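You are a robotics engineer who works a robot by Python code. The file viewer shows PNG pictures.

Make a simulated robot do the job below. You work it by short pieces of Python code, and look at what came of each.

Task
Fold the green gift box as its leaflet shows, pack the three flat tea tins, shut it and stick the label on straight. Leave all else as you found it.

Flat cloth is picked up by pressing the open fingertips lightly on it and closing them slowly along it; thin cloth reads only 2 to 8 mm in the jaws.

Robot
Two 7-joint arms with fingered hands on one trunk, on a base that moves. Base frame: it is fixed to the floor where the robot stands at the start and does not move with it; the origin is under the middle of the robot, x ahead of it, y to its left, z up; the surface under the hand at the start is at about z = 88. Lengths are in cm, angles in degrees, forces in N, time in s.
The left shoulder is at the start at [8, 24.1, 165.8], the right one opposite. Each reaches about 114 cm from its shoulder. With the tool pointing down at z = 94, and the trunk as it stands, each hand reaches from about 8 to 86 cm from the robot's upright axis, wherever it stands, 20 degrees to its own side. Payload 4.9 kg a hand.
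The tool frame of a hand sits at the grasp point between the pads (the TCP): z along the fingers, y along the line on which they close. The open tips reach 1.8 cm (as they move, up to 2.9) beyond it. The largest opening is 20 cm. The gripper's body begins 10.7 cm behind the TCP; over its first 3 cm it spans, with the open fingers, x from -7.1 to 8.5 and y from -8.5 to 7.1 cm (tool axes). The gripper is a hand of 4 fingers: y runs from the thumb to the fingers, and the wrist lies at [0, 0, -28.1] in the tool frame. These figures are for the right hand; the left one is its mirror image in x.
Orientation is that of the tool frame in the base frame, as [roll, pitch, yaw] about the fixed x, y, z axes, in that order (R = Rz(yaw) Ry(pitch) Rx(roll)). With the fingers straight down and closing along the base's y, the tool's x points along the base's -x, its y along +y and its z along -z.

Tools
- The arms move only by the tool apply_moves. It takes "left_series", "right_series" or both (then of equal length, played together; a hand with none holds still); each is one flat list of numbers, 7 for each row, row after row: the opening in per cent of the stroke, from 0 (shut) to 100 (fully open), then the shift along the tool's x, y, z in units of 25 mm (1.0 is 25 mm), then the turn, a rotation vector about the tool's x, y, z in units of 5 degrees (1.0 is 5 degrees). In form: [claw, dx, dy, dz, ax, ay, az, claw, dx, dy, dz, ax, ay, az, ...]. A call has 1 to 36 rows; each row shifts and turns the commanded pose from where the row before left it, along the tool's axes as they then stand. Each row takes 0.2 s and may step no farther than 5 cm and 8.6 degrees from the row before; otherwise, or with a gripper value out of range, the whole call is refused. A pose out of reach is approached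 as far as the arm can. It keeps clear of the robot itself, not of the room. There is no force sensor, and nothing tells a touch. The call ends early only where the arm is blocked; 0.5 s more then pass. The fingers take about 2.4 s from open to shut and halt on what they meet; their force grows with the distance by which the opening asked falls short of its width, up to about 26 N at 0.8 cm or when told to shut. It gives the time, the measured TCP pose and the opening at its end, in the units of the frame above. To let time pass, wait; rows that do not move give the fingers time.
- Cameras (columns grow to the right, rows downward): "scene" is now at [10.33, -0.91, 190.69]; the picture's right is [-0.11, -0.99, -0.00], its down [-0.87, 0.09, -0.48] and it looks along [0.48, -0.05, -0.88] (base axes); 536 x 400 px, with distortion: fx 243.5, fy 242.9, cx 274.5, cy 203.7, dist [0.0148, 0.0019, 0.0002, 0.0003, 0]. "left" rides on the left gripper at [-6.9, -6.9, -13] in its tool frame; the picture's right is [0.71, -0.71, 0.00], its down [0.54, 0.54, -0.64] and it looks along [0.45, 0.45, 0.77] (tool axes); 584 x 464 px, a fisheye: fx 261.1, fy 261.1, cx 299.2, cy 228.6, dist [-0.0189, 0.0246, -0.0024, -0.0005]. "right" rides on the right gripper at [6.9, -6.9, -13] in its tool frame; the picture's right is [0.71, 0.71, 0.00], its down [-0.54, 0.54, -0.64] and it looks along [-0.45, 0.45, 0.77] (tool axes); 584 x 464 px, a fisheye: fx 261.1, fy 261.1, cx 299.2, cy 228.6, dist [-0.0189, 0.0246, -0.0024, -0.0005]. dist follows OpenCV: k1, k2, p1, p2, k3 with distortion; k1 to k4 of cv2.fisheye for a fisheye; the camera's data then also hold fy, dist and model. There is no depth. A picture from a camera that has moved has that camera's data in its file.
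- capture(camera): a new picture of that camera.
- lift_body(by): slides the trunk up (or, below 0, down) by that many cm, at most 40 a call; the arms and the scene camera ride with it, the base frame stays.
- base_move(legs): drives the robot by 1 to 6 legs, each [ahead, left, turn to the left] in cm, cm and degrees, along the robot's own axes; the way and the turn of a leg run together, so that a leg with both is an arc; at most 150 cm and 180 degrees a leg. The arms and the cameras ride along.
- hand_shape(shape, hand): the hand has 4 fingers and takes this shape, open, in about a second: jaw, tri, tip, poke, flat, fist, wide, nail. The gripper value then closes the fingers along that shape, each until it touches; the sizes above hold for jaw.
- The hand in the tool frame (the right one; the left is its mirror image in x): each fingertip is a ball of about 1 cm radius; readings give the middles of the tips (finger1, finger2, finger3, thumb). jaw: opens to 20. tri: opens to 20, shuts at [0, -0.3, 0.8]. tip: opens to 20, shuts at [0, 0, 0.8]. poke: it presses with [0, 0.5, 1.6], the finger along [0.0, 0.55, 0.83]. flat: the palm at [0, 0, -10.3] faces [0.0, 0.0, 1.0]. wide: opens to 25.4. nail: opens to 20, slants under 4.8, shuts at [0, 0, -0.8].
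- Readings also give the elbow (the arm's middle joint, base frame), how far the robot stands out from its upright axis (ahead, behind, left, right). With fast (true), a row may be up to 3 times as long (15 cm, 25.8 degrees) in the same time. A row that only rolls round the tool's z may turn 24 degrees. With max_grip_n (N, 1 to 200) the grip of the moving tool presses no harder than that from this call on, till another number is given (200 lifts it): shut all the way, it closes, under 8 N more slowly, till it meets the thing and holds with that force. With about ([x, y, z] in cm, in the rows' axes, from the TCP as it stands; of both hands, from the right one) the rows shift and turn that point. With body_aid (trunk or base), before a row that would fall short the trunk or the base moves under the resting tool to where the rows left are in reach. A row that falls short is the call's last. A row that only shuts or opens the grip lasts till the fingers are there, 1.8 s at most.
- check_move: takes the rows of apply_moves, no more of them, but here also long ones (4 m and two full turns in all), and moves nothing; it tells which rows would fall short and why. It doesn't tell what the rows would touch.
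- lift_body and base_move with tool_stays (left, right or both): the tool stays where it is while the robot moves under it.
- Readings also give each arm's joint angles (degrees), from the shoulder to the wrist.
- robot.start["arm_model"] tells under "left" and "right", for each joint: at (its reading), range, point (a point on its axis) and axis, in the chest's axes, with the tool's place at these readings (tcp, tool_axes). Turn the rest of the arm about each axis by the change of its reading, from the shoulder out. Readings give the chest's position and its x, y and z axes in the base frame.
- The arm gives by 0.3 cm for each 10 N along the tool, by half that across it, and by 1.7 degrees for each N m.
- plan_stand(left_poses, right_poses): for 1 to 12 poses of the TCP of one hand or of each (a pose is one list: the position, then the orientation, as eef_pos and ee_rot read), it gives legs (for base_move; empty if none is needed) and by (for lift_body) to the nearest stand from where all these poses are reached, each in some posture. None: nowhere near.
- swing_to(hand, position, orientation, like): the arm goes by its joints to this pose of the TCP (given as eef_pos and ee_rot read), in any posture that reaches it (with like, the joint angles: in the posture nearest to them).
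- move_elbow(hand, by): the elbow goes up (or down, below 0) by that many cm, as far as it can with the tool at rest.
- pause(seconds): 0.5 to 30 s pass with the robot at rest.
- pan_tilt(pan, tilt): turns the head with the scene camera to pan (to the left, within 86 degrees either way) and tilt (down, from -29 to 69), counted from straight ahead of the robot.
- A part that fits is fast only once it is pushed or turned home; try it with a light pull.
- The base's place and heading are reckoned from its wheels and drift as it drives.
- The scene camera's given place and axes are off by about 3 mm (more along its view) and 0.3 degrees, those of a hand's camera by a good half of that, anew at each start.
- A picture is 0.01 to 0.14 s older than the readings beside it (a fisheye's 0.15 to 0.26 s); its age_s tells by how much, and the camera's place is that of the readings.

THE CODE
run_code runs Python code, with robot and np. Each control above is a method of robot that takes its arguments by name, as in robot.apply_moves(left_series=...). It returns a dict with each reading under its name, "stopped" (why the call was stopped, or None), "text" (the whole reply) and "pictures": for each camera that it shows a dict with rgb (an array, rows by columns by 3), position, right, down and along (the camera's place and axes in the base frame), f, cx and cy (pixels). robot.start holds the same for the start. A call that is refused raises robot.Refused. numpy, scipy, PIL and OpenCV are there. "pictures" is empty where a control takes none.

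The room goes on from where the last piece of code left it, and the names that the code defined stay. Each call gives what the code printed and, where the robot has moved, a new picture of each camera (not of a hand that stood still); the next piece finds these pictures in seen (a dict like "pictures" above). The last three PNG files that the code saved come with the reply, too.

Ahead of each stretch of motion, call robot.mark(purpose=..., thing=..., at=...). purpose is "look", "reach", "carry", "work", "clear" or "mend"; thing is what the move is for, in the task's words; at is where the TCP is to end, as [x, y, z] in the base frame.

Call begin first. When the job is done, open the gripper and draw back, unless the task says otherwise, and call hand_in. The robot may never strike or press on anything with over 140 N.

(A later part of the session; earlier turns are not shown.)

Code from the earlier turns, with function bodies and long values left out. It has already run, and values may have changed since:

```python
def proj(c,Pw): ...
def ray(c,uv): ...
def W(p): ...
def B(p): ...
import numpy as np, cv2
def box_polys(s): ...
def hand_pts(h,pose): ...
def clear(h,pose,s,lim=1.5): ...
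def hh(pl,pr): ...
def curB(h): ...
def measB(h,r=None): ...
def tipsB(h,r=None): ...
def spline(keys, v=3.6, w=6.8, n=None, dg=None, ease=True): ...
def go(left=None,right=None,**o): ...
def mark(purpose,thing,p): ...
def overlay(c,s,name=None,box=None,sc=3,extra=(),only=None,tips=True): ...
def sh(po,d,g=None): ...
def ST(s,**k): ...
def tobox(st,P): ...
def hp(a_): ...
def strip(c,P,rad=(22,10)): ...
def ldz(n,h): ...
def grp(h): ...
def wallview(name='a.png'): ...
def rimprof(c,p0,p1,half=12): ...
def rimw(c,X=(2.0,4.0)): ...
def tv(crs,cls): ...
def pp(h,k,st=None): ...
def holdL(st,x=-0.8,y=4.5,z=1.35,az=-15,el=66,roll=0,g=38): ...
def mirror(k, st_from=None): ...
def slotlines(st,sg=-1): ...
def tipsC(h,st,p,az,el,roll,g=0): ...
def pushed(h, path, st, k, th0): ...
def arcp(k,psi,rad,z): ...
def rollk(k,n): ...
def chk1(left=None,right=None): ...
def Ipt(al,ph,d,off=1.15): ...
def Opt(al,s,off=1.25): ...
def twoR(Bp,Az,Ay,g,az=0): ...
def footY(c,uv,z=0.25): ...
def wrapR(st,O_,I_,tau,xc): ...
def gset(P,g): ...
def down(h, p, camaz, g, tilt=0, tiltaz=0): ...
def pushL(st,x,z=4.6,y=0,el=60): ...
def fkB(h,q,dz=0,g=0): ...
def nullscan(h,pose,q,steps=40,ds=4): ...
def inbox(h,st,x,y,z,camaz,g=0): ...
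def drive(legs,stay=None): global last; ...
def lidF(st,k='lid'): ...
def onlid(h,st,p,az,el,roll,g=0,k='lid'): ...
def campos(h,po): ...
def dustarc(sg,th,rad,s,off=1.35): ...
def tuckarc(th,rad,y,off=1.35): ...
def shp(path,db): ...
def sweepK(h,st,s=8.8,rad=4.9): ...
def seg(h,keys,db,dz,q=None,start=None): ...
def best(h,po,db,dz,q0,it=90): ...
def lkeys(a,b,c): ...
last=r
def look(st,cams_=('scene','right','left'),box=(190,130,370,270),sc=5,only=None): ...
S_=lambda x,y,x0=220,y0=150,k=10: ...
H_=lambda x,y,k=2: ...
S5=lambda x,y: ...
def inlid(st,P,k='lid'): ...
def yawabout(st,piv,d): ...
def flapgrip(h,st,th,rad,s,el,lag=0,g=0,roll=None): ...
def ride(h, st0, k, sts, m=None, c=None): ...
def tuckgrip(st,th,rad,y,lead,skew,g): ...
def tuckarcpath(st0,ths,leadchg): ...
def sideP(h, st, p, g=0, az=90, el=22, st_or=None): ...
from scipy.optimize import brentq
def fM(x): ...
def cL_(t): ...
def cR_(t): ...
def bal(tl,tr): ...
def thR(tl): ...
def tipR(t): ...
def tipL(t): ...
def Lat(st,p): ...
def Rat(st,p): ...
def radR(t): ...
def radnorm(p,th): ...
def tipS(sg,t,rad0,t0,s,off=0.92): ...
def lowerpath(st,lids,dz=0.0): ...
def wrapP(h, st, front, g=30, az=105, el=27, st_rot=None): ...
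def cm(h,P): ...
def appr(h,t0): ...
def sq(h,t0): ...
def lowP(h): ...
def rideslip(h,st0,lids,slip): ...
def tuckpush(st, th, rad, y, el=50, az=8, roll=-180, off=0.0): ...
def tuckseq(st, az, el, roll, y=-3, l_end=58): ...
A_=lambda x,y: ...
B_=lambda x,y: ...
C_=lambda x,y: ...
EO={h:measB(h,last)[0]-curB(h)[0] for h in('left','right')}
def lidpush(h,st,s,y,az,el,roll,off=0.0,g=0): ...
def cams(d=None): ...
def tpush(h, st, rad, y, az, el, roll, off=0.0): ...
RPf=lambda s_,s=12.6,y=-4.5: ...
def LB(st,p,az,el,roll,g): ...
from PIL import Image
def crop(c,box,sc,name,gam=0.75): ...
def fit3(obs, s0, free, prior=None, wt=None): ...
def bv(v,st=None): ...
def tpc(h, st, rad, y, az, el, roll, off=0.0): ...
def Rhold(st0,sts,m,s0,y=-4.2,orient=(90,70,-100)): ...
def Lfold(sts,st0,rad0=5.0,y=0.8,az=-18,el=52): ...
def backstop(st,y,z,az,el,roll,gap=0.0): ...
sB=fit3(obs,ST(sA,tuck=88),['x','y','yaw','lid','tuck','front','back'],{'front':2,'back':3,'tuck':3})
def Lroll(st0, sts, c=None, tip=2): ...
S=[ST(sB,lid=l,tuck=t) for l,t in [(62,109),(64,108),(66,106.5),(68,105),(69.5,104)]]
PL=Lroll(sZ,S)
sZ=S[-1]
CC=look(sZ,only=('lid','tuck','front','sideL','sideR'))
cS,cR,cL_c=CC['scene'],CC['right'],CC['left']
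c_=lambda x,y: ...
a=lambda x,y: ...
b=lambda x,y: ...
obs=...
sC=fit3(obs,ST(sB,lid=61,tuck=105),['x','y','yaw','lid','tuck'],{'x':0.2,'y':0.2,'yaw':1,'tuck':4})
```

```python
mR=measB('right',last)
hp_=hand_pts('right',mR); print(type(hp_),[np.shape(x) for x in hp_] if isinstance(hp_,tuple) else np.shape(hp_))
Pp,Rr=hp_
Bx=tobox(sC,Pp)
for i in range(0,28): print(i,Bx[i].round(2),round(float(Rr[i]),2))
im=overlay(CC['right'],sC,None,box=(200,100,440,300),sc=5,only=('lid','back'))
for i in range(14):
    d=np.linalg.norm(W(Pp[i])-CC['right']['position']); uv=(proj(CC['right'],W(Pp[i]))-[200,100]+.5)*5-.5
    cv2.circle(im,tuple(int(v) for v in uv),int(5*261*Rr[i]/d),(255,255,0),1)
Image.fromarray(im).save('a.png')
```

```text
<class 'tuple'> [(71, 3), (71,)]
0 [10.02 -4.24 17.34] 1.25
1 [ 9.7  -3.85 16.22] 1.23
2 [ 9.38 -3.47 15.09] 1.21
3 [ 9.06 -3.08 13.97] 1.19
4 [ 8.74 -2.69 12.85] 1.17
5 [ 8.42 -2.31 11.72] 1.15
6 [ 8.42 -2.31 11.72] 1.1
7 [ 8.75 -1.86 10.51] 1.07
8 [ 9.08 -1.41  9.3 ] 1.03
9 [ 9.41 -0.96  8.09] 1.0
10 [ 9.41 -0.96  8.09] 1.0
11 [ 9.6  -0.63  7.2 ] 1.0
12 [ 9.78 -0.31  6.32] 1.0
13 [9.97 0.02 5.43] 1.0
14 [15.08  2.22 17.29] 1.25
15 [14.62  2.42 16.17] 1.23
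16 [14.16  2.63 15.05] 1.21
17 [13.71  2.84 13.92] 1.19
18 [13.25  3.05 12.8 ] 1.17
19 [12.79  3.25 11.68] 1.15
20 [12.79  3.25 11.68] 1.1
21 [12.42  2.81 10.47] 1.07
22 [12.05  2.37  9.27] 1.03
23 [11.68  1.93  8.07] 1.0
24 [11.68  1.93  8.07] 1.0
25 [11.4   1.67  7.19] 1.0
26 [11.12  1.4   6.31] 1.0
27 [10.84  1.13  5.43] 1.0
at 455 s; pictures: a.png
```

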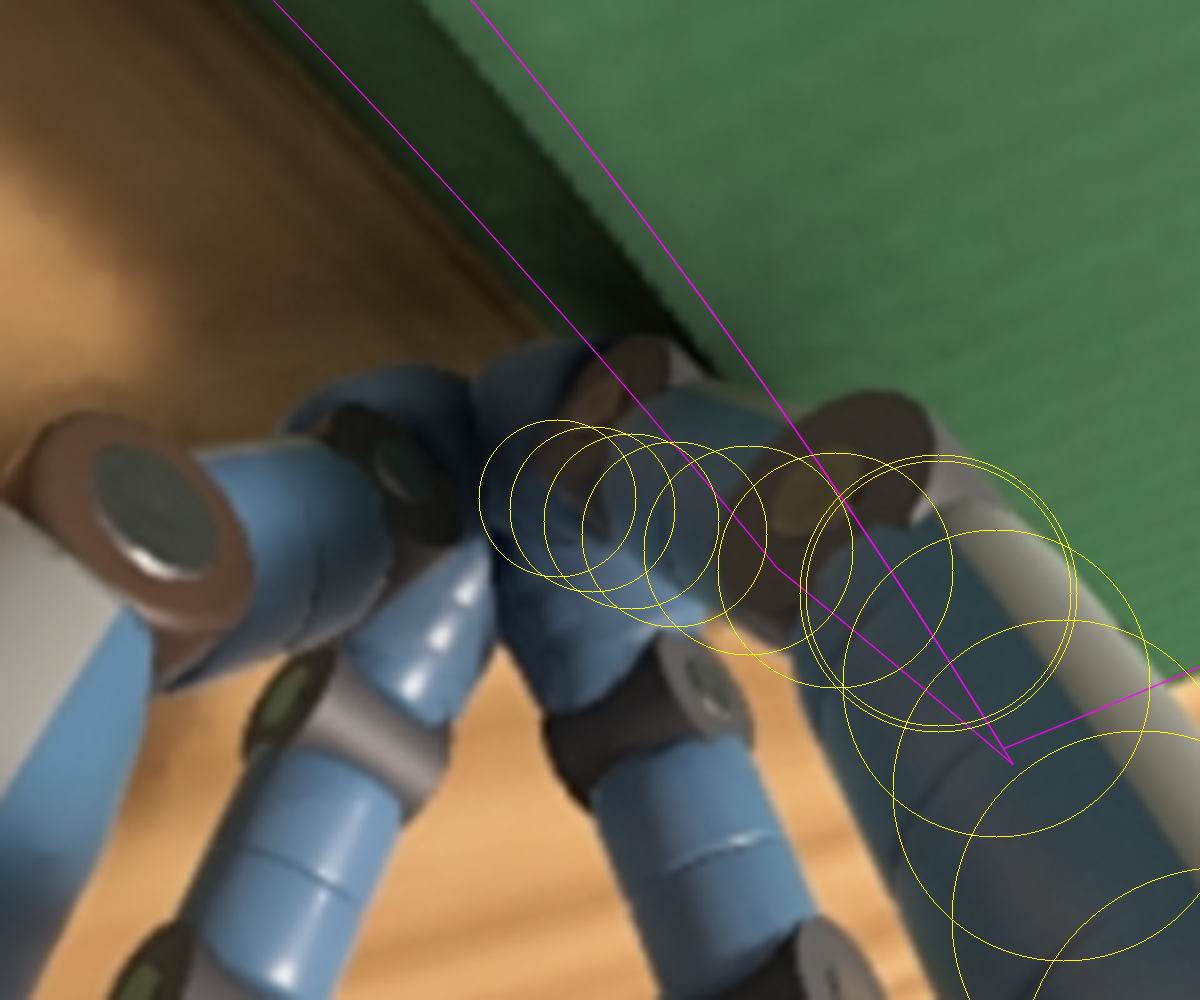

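```python
def intool(c,m,uv,ax,val):
    p0=m[1].T@(B(c['position'])-m[0]); d=m[1].T@(B(c['position']+ray(c,uv)[0])-B(c['position'])); t=(val-p0[ax])/d[ax]; return (p0+t*d).round(2)
z5=lambda x,y:S_(x,y,200,100,5)
for uv in [(612,408),(818,495)]: print([intool(CC['right'],mR,z5(*uv),1,v) for v in (-0.8,-1.0)])
for uv in [(395,472),(155,505)]: print([intool(CC['right'],mR,z5(*uv),0,v) for v in (0.8,1.0)])
print(((Pp[:14]-mR[0])@mR[1]).round(2))
print(((tipsB('right',last)-mR[0])@mR[1]).round(2))
```

```text
[array([ 2.59, -0.8 ,  0.12]), array([ 2.73, -1.  , -0.3 ])]
[array([ 4.58, -0.8 , -3.79]), array([ 4.66, -1.  , -4.09])]
[array([ 0.8 , -2.41, -1.05]), array([ 1.  , -2.56, -1.44])]
[array([ 0.8 , -4.81, -4.18]), array([ 1.  , -4.88, -4.47])]
[[  5.8    0.   -10.9 ]
 [  5.64  -0.    -9.68]
 [  5.48  -0.    -8.46]
 [  5.32  -0.    -7.24]
 [  5.16  -0.    -6.02]
 [  5.     0.    -4.8 ]
 [  5.     0.    -4.8 ]
 [  4.2   -0.    -3.73]
 [  3.4   -0.    -2.67]
 [  2.6    0.    -1.6 ]
 [  2.6    0.    -1.6 ]
 [  2.07  -0.    -0.8 ]
 [  1.53  -0.    -0.  ]
 [  1.     0.     0.8 ]]
[[ 1.13 -0.32  0.9 ]
 [ 0.4   0.7   0.86]
 [-0.74  0.15  0.97]
 [-0.   -1.02  1.07]]
at 455 s; pictures: none, as the robot has not moved
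```

```python
Tl=(tipsB('right',last)-mR[0])@mR[1]
SPH=[];SR=[]
for t,u in zip(Tl,[(1,0),(0,1),(-1,0),(0,-1)]):
    u=np.array([*u,0.]); lat=t-u*(t@u); lat[2]=0
    kn=u*2.65+lat*0.9+[0,0,-0.7]; md=u*4.75+lat*0.6+[0,0,-4.1]
    for a_ in np.linspace(0,1,5): SPH.append(t+(kn-t)*a_); SR.append(1.0+0.1*a_**3)
    for a_ in np.linspace(0.2,1,5): SPH.append(kn+(md-kn)*a_); SR.append(1.1)
SPH=np.array(SPH);SR=np.array(SR)
def c2d(P,st):
    X=tobox(st,P[0]+SPH@P[1].T)[:,[0,2]]; bp=box_polys(st); L=tobox(st,bp['lid'])[:2][:,[0,2]]; K_=tobox(st,bp['back'])[:2][:,[0,2]]
    out=[]
    for A,Bq in (L,K_):
        t=np.clip((X-A)@(Bq-A)/((Bq-A)@(Bq-A)),0,1); out.append(np.linalg.norm(X-A-t[:,None]*(Bq-A),axis=1)-SR)
    d=np.min(out,0); return d.min(),int(d.argmin())
for st in (sB,sC): print(c2d(mR,st))
sD=ST(sC,x=-5.95,y=0.62)
print(c2d(mR,sD), tobox(sD,[mR[0]]))
def touch(P,st,dirb,c):
    d=bv(dirb,st); t=brentq(lambda t:c2d(sh(P,d*t),st)[0]-c,0.0,6.0) if c2d(P,st)[0]<c else None
    if t is None:
        t=0
        while c2d(sh(P,d*t),st)[0]>c: t-=0.02
    return sh(P,d*t)
x0,y0,z0=tobox(sD,[mR[0]])[0]
path=[];SS=[]
for (dx,dz,dirb,lid) in [(0,0.8,(1,0,0),61.3),(-0.3,1.6,(1,0,0.2),61.3),(-0.8,2.4,(1,0,0.6),61.3),(-1.5,3.2,(0.6,0,1),61.3),(-2.5,4,(0.4,0,1),61.3),(-3.6,4.5,(0.4,0,1),62),(-4.7,5,(0.4,0,1),64),(-5.7,5,(0.4,0,1),66),(-6.5,5,(0.4,0,1),68),(-7.1,5,(0.4,0,1),70)]:
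    st=ST(sD,lid=lid); dirb=np.array(dirb,float)/np.linalg.norm(dirb)
    P=touch(sh([mR[0],mR[1],0],bv([dx,0,dz],sD)+bv(dirb,sD)*1.5),st,dirb,0.05); path.append(P); SS.append(st)
    print(tobox(sD,[P[0]])[0].round(2),c2d(P,st),inlid(st,P[0]+Tl@P[1].T)[:,[0,2]].tolist(),hh(measB('left',last),P))
```

```text
(np.float64(0.2240787772033377), 4)
(np.float64(0.4767182077774803), 4)
(np.float64(0.31655624913329383), 4) [[11.0393023  -0.05121273  5.79      ]]
[10.54 -0.05  6.59] (np.float64(0.03936613798102506), 4) [[-0.33, -2.11], [0.08, -2.61], [-0.04, -3.84], [-0.54, -3.36]] 14.4
[10.19 -0.05  7.28] (np.float64(0.03134316334146714), 2) [[0.12, -1.48], [0.53, -1.98], [0.41, -3.21], [-0.09, -2.73]] 14.2
[ 9.88 -0.05  7.97] (np.float64(0.043209542732825845), 1) [[0.59, -0.88], [1.0, -1.39], [0.88, -2.61], [0.38, -2.14]] 14.1
[ 9.38 -0.05  8.73] (np.float64(0.03767997197625994), 0) [[1.03, -0.09], [1.44, -0.6], [1.33, -1.82], [0.82, -1.35]] 13.8
[ 8.41 -0.05  9.47] (np.float64(0.038038772514605634), 30) [[1.24, 1.11], [1.65, 0.61], [1.54, -0.62], [1.03, -0.14]] 13.1
[ 7.34 -0.05 10.03] (np.float64(0.035034706890199496), 30) [[1.26, 2.31], [1.67, 1.8], [1.54, 0.58], [1.04, 1.06]] 12.1
[ 6.23 -0.05 10.51] (np.float64(0.04232870035877867), 30) [[1.31, 3.47], [1.7, 2.95], [1.53, 1.73], [1.04, 2.23]] 11.1
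[ 5.34 -0.05 10.79] (np.float64(0.030737170777054068), 30) [[1.35, 4.35], [1.71, 3.81], [1.5, 2.6], [1.03, 3.12]] 10.3
[ 4.61 -0.05 10.96] (np.float64(0.0338637885924673), 30) [[1.39, 5.05], [1.74, 4.5], [1.48, 3.29], [1.03, 3.82]] 9.6
[ 4.03 -0.05 11.01] (np.float64(0.03254933730778764), 30) [[1.43, 5.56], [1.76, 5.0], [1.46, 3.8], [1.03, 4.35]] 9.1
at 455 s; pictures: none, as the robot has not moved
```

```python
EO['right']=mR[0]-curB('right')[0]
PR=[[p[0]-EO['right'],curB('right')[1],0] for p in path]
print(chk1(right=PR))
mark('work','lid of the gift box',path[-1][0])
r=go(right=PR)
sZ=ST(sD,lid=70,tuck=108)
print(inlid(sZ,tipsB('right',r)))
CC=look(sZ,only=('lid','tuck','front','sideL','sideR'))
```

```text
every row is in reach
t 459.3 stopped None chest z 163.59
left [-12.56   7.2    9.46] [ -50.3   51.8 -179.1] gap 0.0 err [ 0.18  0.57 -0.49] 0.6 elbow [-62.  38.  33.] q [-32.1, -24.0, 9.4, 117.5, 22.0, -59.5, -76.0]
right [-2.86 -1.98 11.13] [102.   61.5 -89.7] gap 0.0 err [0.45 0.19 0.16] 0.6 elbow [-21. -46.  55.] q [45.7, 65.6, -120.2, 95.1, 85.4, -45.5, -9.7]
[[ 1.54 -0.22  5.57]
 [ 1.87  0.84  5.02]
 [ 1.59  0.55  3.82]
 [ 1.14 -0.64  4.36]]
at 459 s; pictures: scene, right, a.png, b.png, c.png
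```

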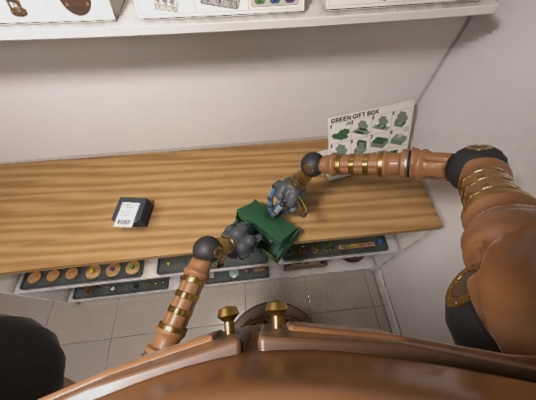

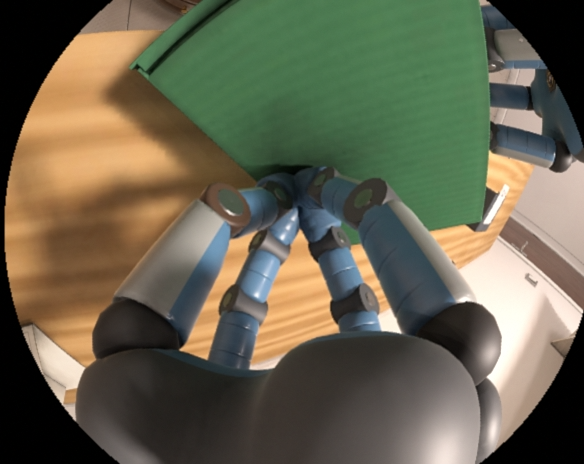

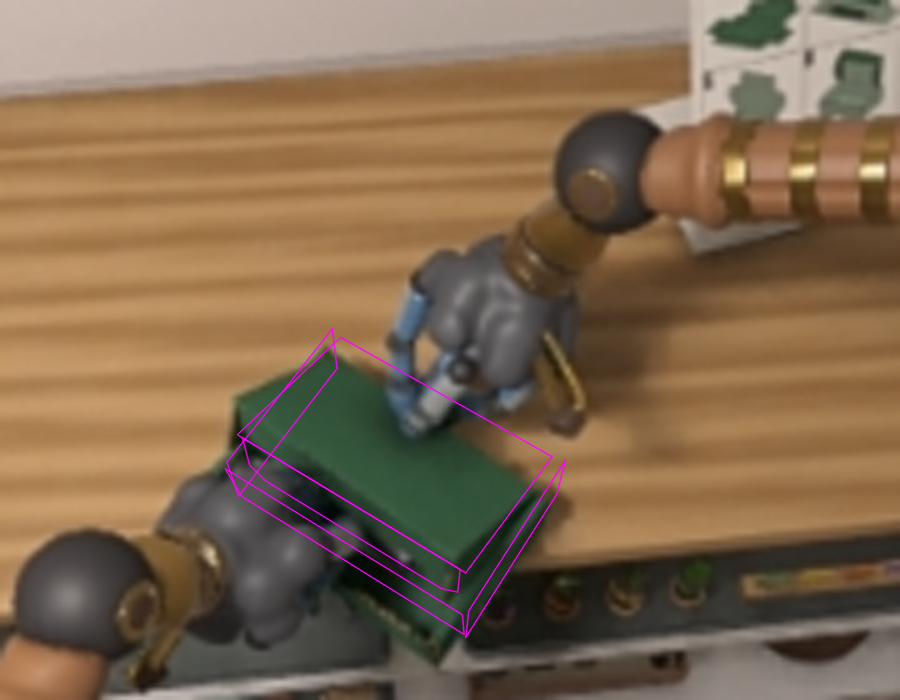

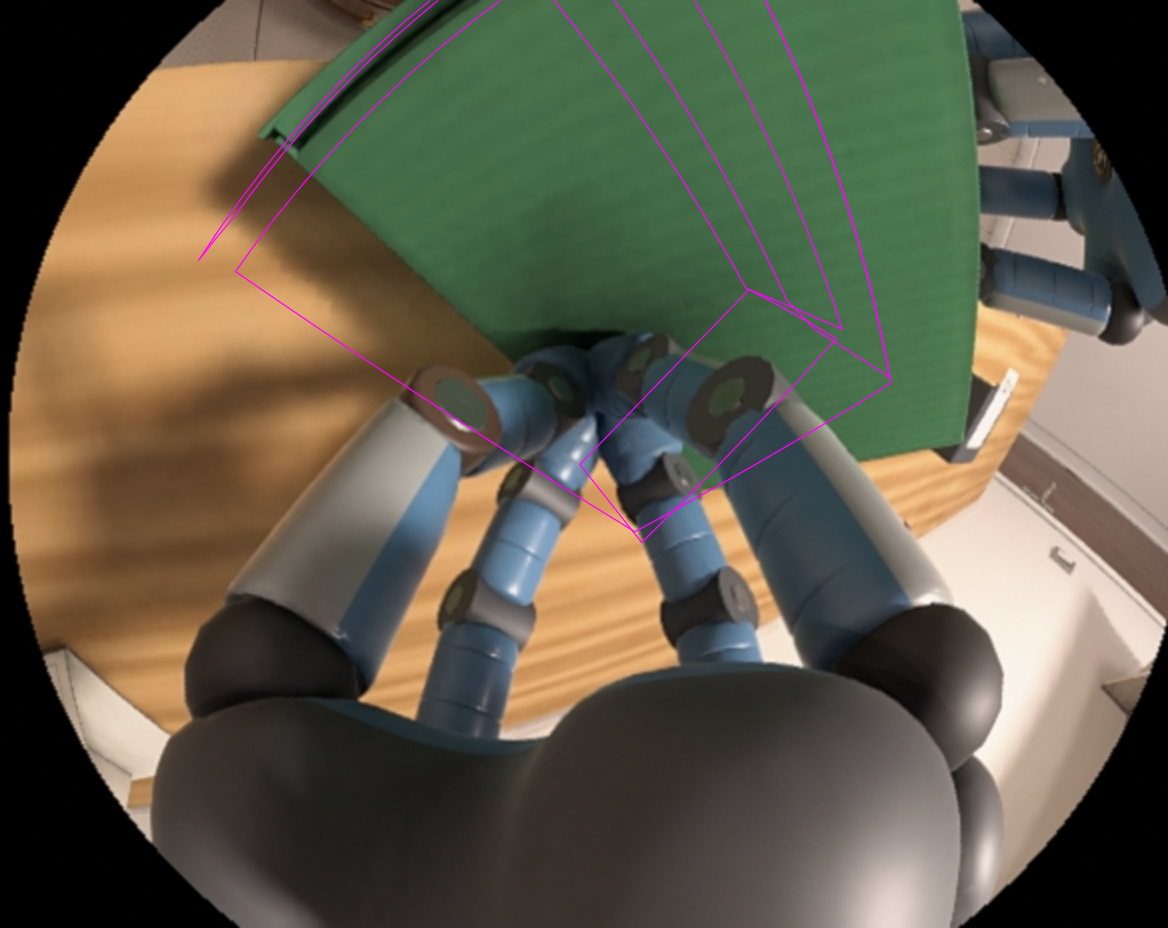

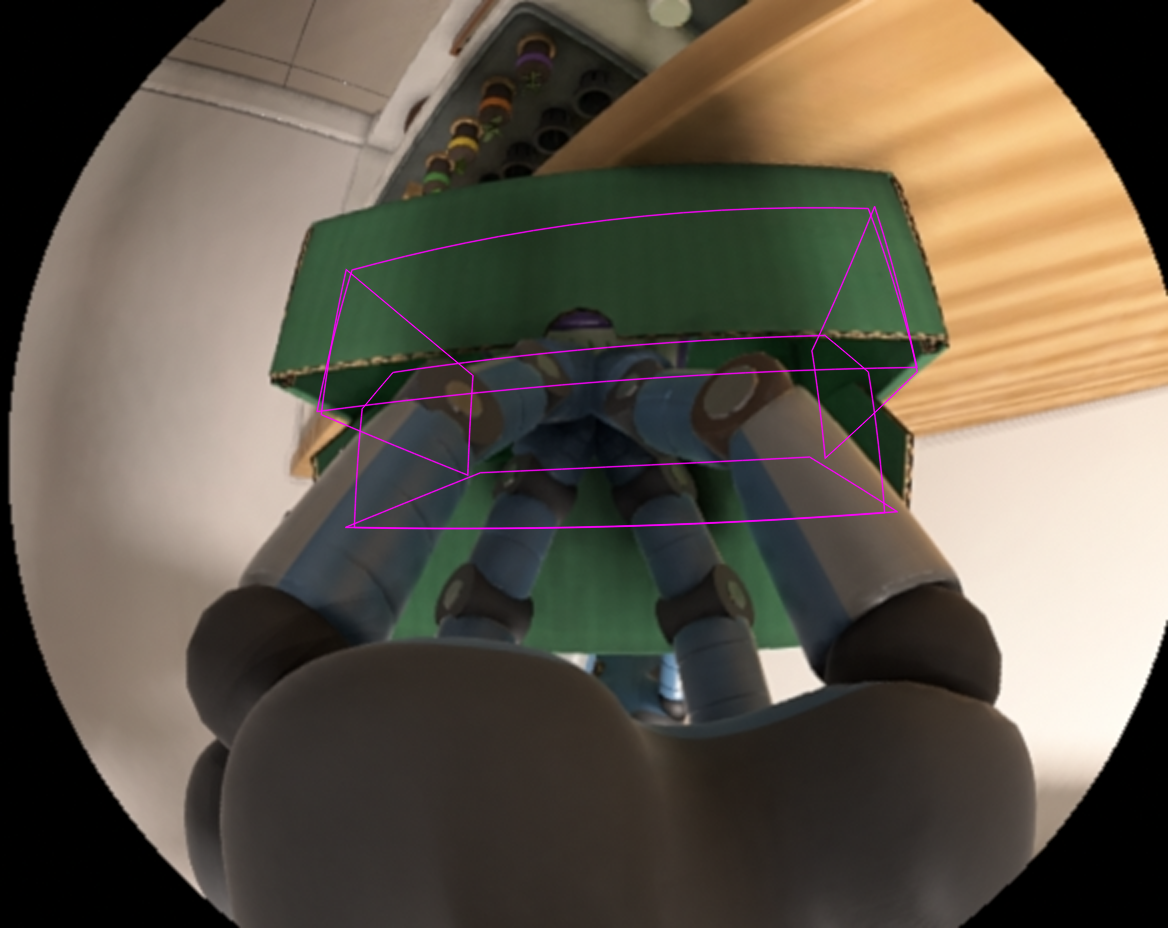

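```python
crop(CC['scene'],(215,185,315,275),10,'a.png')
crop(CC['right'],(110,0,530,280),3,'b.png',0.6)
crop(CC['left'],(125,70,485,340),3,'c.png',0.6)
```

```text
at 459 s; pictures: a.png, b.png, c.png
```

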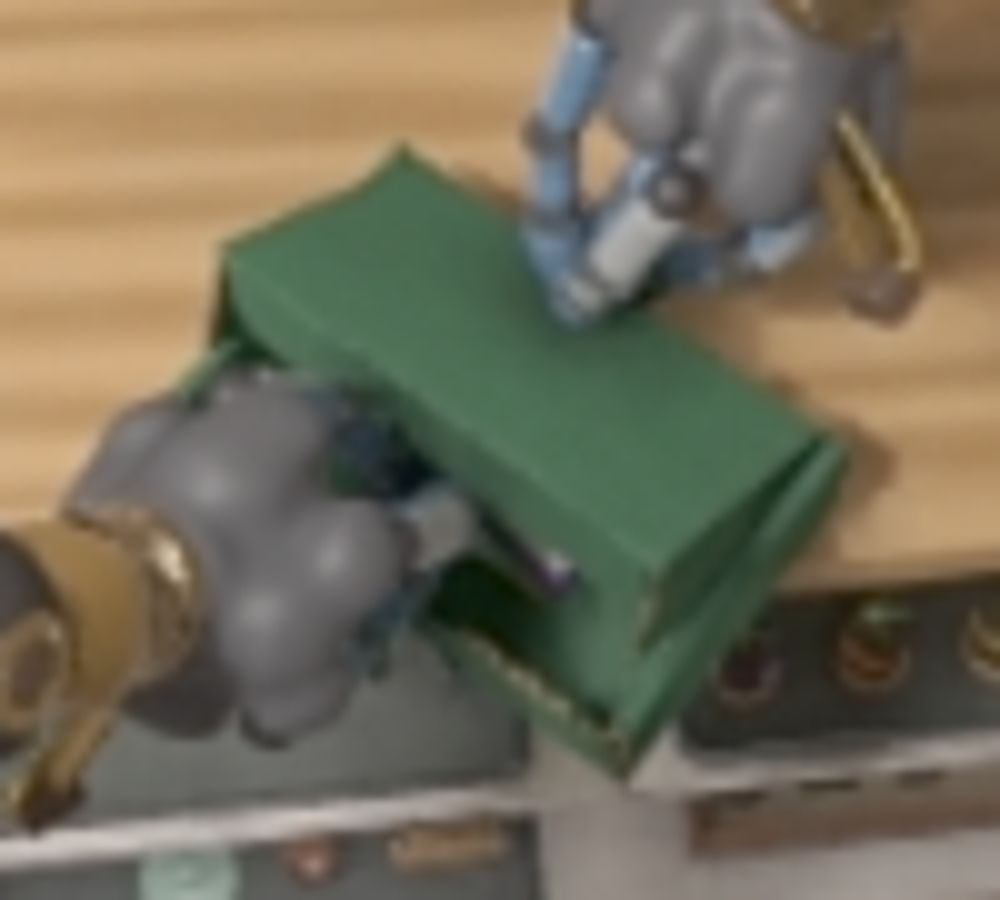

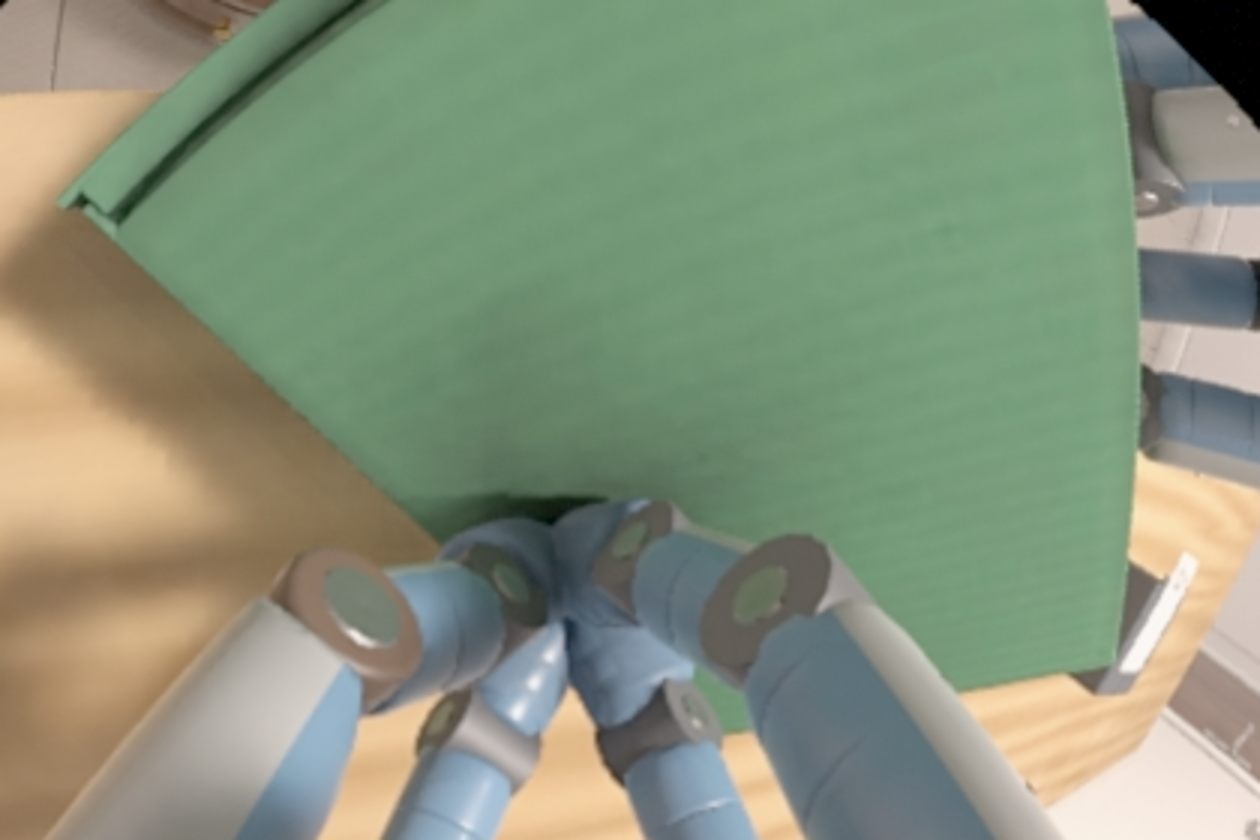

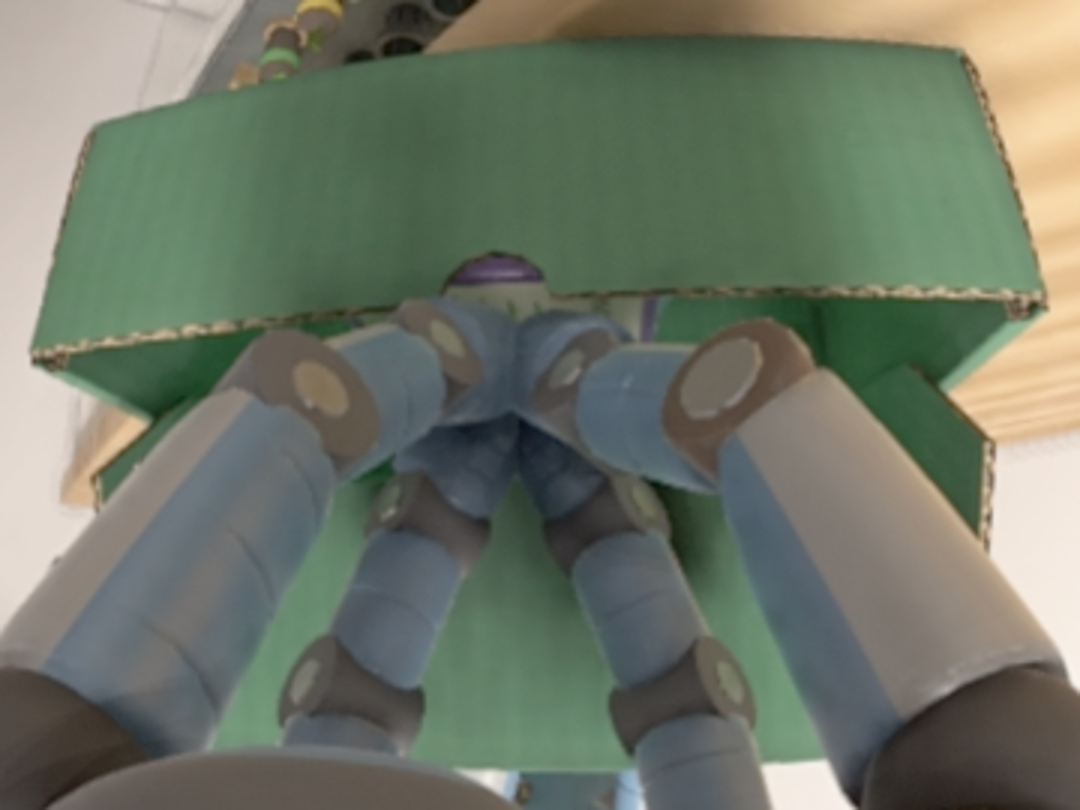

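```python
cS,cR,cL_c=CC['scene'],CC['right'],CC['left']
a=lambda x,y:S_(x,y,215,185,10); b=lambda x,y:S_(x,y,110,0,3); c_=lambda x,y:S_(x,y,125,70,3)
obs=[(cS,a(222,248),'lid',2),(cS,a(660,572),'lid',1),(cS,a(625,780),'front',0),(cS,a(403,148),'sideL',2),(cS,a(848,448),'sideR',2),(cS,a(620,742),'front',1),(cS,a(645,650),'dustR',5),(cS,a(500,522),'tuck',2,3),(cS,a(300,368),'tuck',2,3),
(cR,b(60,205),'sideR',2),(cR,b(118,235),'lid',0),(cR,b(1115,662),'lid',2),(cR,b(1138,300),'lid',1,2),(cR,b(1112,30),'lid',1,2),(cR,b(400,505),'lid',0,3),
(cL_c,c_(962,52),'front',3),(cL_c,c_(95,128),'front',0),(cL_c,c_(1035,297),'front',2),(cL_c,c_(35,355),'front',1),(cL_c,c_(240,750),'lid',1,2),(cL_c,c_(790,762),'lid',1,2),(cL_c,c_(990,442),'dustL',5),(cL_c,c_(95,478),'dustR',5)]
sE=fit3(obs,ST(sD,x=-9,y=3,lid=50,tuck=125),['x','y','yaw','lid','tuck','front','back','dustL','dustR','z','pitch','roll'],{'front':2,'back':2,'dustL':5,'dustR':5,'z':0.1,'pitch':1,'roll':1})
print(inlid(sE,tipsB('left',last),'tuck')); print(inlid(sE,tipsB('right',last)))
bp=box_polys(sE); print(tobox(sE,bp['tuck'])[[0,2]].round(2),tobox(sE,bp['front'])[1].round(2)); print(tobox(sE,tipsB('left',last)).round(2)); print(tobox(sE,tipsB('right',last)).round(2))
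print(np.round(bp['front'],1),np.round(bp['back'],1))
print(clear('left',measB('left',last),sE,2))
for n,f_ in zip(('scene','right','left'),'abc'): overlay(CC[n],sE,f_+'.png',box={'scene':(215,185,315,275),'right':(110,0,530,280),'left':(125,70,485,340)}[n],sc=10 if n=='scene' else 3,only=('lid','tuck','front','sideL','sideR','dustL','dustR'))
```

```text
{'x': -8.0, 'y': 2.2, 'yaw': -43.9, 'lid': 49.4, 'tuck': 130.0, 'front': 86.9, 'back': 90.8, 'dustL': 89.7, 'dustR': 89.7, 'z': -0.0, 'pitch': -2.2, 'roll': -0.1} eps 39.8
[[-1.3, 1.3], [0.3, 0.5], [0.3, 0.1], [-0.4, -0.3], [0.2, -0.6], [0.0, 0.2], [-0.9, 1.8], [-0.5], [0.6], [1.0, -0.2], [-0.4, -0.5], [-1.1, -0.6], [-1.3], [-2.0], [0.6], [-3.7, 0.3], [3.0, 0.6], [1.9, 0.0], [-0.1, 0.9], [-3.2], [-1.8], [-0.0, 0.5], [-0.0, 0.2]]
[[ 2.61 -0.21  8.35]
 [ 1.43 -0.3   7.66]
 [ 1.31  0.92  7.57]
 [ 2.36  1.09  8.18]]
[[ 1.18  0.24  3.42]
 [ 1.63  1.35  3.06]
 [ 1.76  1.13  1.82]
 [ 1.21 -0.11  2.12]]
[[ -4.68 -10.29  16.74]
 [ -4.39  -8.79  10.1 ]] [ -8.28 -11.64   7.14]
[[-6.93 -0.2   8.28]
 [-5.77 -0.29  9.02]
 [-5.66  0.93  9.11]
 [-6.68  1.09  8.46]]
[[ 5.22  0.25 10.61]
 [ 5.78  1.36 10.74]
 [ 6.83  1.14 10.09]
 [ 6.26 -0.1   9.84]]
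[[-21.5  -1.   -0.2]
 [-22.   -0.5   7.1]
 [ -5.9  16.3   7.1]
 [ -5.4  15.8  -0.2]] [[-10.6 -11.5   0.4]
 [-10.9 -11.2   7.6]
 [  5.3   5.6   7.6]
 [  5.6   5.3   0.3]]
{'front': (0.64, 40), 'lid': (1.03, 5), 'tuck': (0.34, 12)}
at 459 s; pictures: a.png, b.png, c.png
```

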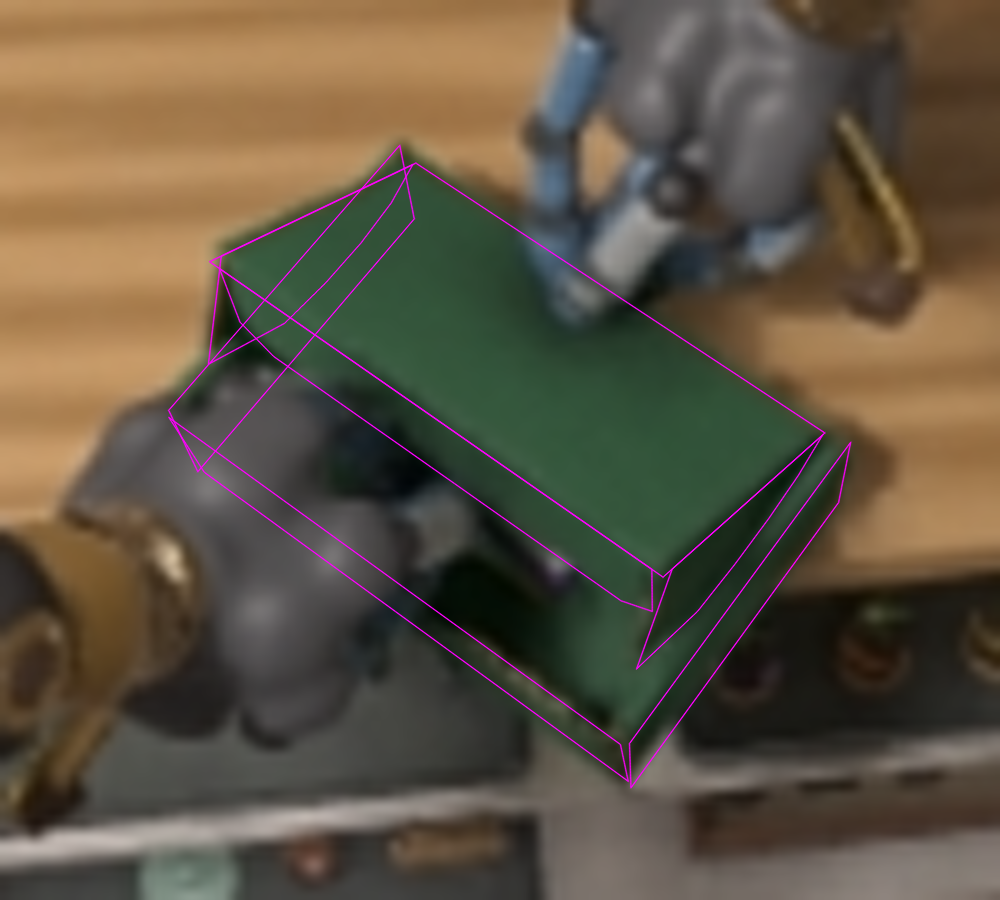

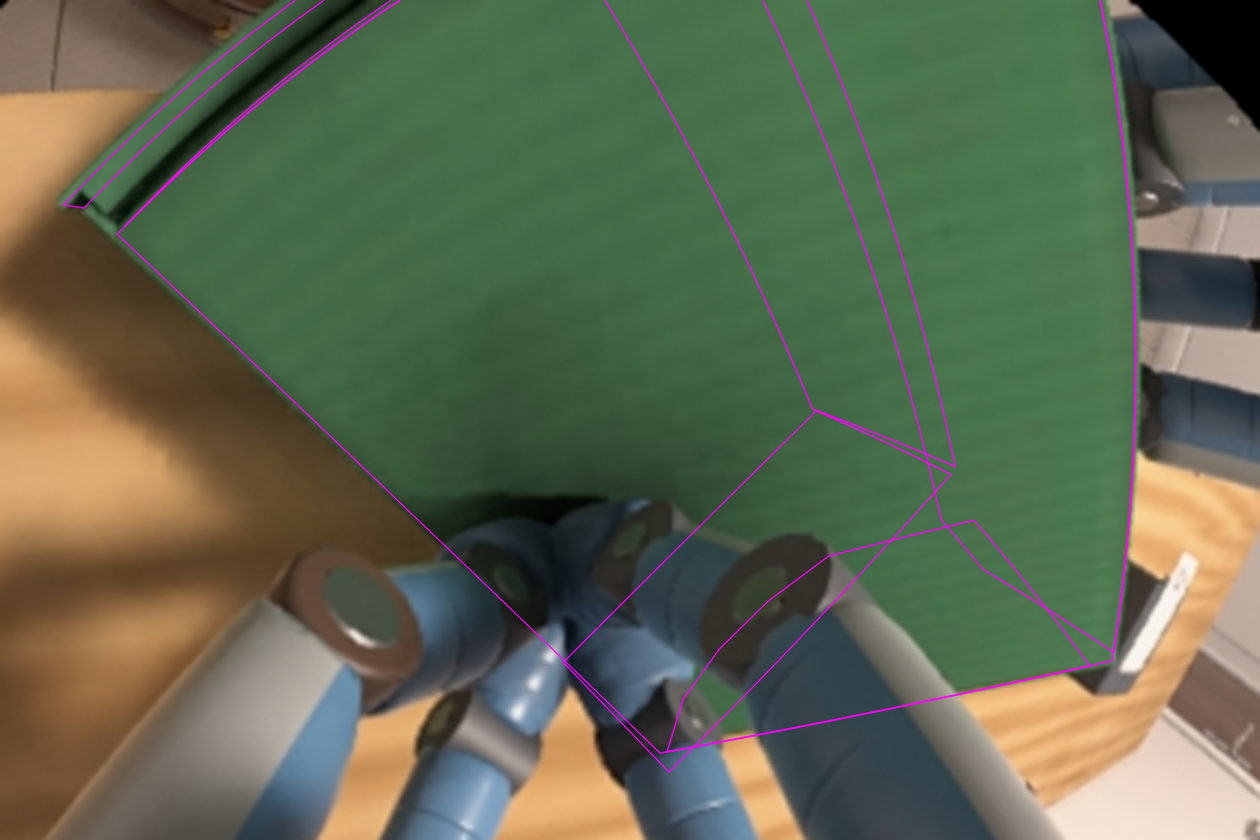

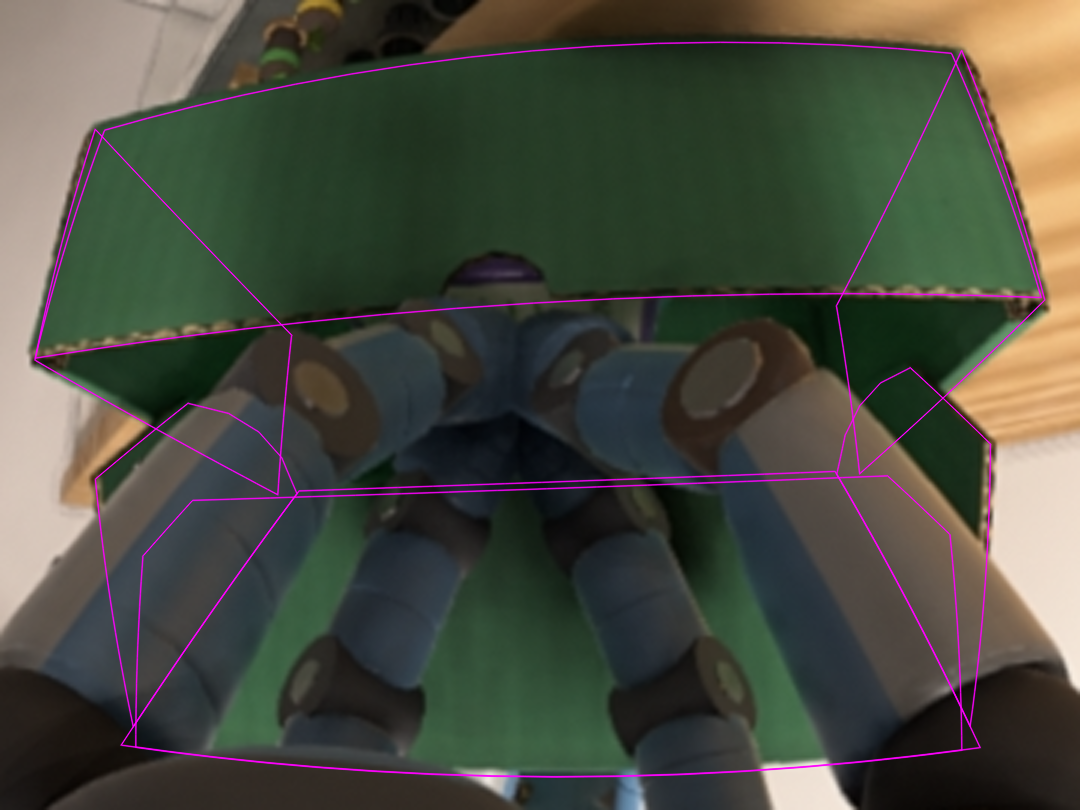

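```python
sF=fit3(obs,ST(sE,z=0.02,pitch=0,roll=0),['x','y','yaw','lid','tuck','front','back'],{'front':2,'back':2})
print(inlid(sF,tipsB('right',last)),tobox(sF,tipsB('left',last)).round(2),tobox(sF,box_polys(sF)['tuck'])[[0,2]].round(2))
mR=measB('right',last); Tl=(tipsB('right',last)-mR[0])@mR[1]; EO['right']=mR[0]-curB('right')[0]; RO=mR[1]
def Rlid(st,s,y,off=0.0):
    # measured pose of the shut right hand with its tips (middle at s,y) on the lid
    M,o=lidF(st); T=(Tl@RO.T)@M; return [o+M@(np.array([1.1+off-T[:,0].min(),y-T[:,1].mean(),s-T[:,2].mean()])),RO,0]
def Rcmd(P): return [[p[0]-EO['right'],curB('right')[1],0] for p in P]
M,o=lidF(sF)
K=[sh([mR[0],RO,0],M@[1.0,0,0.8]),Rlid(ST(sF,lid=39),7,0.5,0.9),Rlid(ST(sF,lid=39),9.3,0.5,0.5),Rlid(ST(sF,lid=45),9.6,0.5),Rlid(ST(sF,lid=51),9.5,0.5)]
P=spline([[mR[0],RO,0]]+K,v=1.6,w=6)
for p in P: print(tobox(sF,[p[0]])[0].round(2),inlid(sF,p[0]+Tl@RO.T)[:,0].min(),hh(measB('left',last),p))
print(chk1(right=Rcmd(P)))
```

```text
{'x': -8.2, 'y': 2.4, 'yaw': -43.7, 'lid': 50.6, 'tuck': 130.1, 'front': 87.2, 'back': 90.8} eps 38.6
[[-1.1, 1.2], [0.6, 0.2], [-0.1, 0.5], [-0.5, 0.1], [0.1, -0.4], [0.1, -0.1], [-0.7, 1.8], [-0.6], [0.6], [1.8, 0.1], [-0.0, -0.3], [-1.7, -0.3], [-2.9], [-4.3], [1.2], [-1.3, 0.4], [0.1, 1.9], [3.1, 4.9], [-0.9, 5.5], [-2.4], [-1.3], [-0.2, 0.5], [0.0, 0.2]]
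[[ 1.33  0.23  3.56]
 [ 1.79  1.33  3.2 ]
 [ 1.94  1.11  1.97]
 [ 1.38 -0.12  2.26]] [[-6.6  -0.17  8.28]
 [-5.44 -0.27  9.02]
 [-5.32  0.95  9.11]
 [-6.34  1.12  8.46]] [[ -4.23 -10.3   16.7 ]
 [ -4.04  -8.8   10.06]]
[ 6.89  0.54 12.2 ] 2.17 9.3
[ 6.6   0.5  13.46] 2.97 9.3
[ 5.69  0.42 14.77] 3.43 8.7
[ 4.62  0.39 16.05] 3.76 7.9
[ 3.36  0.4  16.56] 3.38 6.9
[ 2.14  0.4  15.88] 2.09 5.6
[ 1.42  0.4  15.11] 1.03 4.7
every row is in reach
at 459 s; pictures: scene
```

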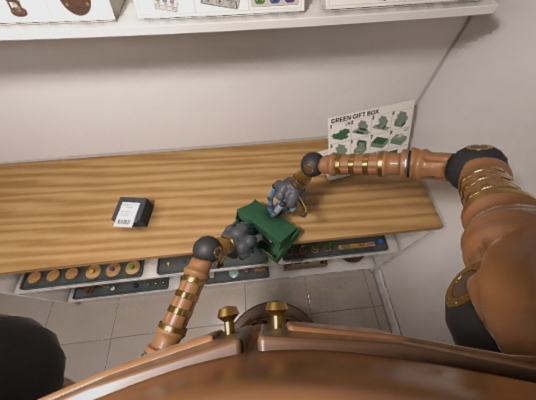

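```python
K=[sh([mR[0],RO,0],M@[1.0,0,0.8]),Rlid(ST(sF,lid=40),7.5,0.4,0.8),Rlid(ST(sF,lid=40),10.6,0.2,0.4),Rlid(ST(sF,lid=45),11.0,0.2),Rlid(ST(sF,lid=50),11.0,0.2)]
P=spline([[mR[0],RO,0]]+K,v=1.7,w=6)
for p in P: print(tobox(sF,[p[0]])[0].round(2),inlid(sF,p[0]+Tl@RO.T)[:,0].min(),hh(measB('left',last),p))
mark('mend','lid of the gift box',P[-1][0])
r=go(right=Rcmd(P))
print(inlid(sF,tipsB('right',r)))
CC=look(sF,only=('lid','tuck','front','sideL','sideR'))
```

```text
[ 6.89  0.54 12.32] 2.26 9.3
[ 6.42  0.48 13.65] 3.01 9.1
[ 5.21  0.34 15.01] 3.32 8.3
[ 4.    0.21 16.46] 3.7 7.5
[ 2.68  0.11 17.43] 3.63 6.6
[ 1.29  0.1  16.94] 2.38 5.3
[ 0.39  0.1  16.19] 1.23 4.3
t 461.2 stopped None chest z 163.57
left [-12.71   7.09   9.41] [ -50.8   52.2 -179.4] gap 0.0 err [ 0.03  0.46 -0.54] 0.5 elbow [-62.  38.  33.] q [-32.2, -23.9, 9.5, 117.5, 21.9, -60.0, -76.0]
right [-7.76  2.32 16.22] [102.2  61.5 -89.6] gap 0.0 err [0.55 0.32 0.19] 0.5 elbow [-20. -46.  57.] q [45.3, 68.5, -120.4, 107.5, 77.1, -46.3, 5.9]
[[ 1.25 -0.05 11.83]
 [ 1.7   1.06 11.48]
 [ 1.85  0.83 10.24]
 [ 1.29 -0.4  10.54]]
at 461 s; pictures: scene, right, a.png, b.png, c.png
```

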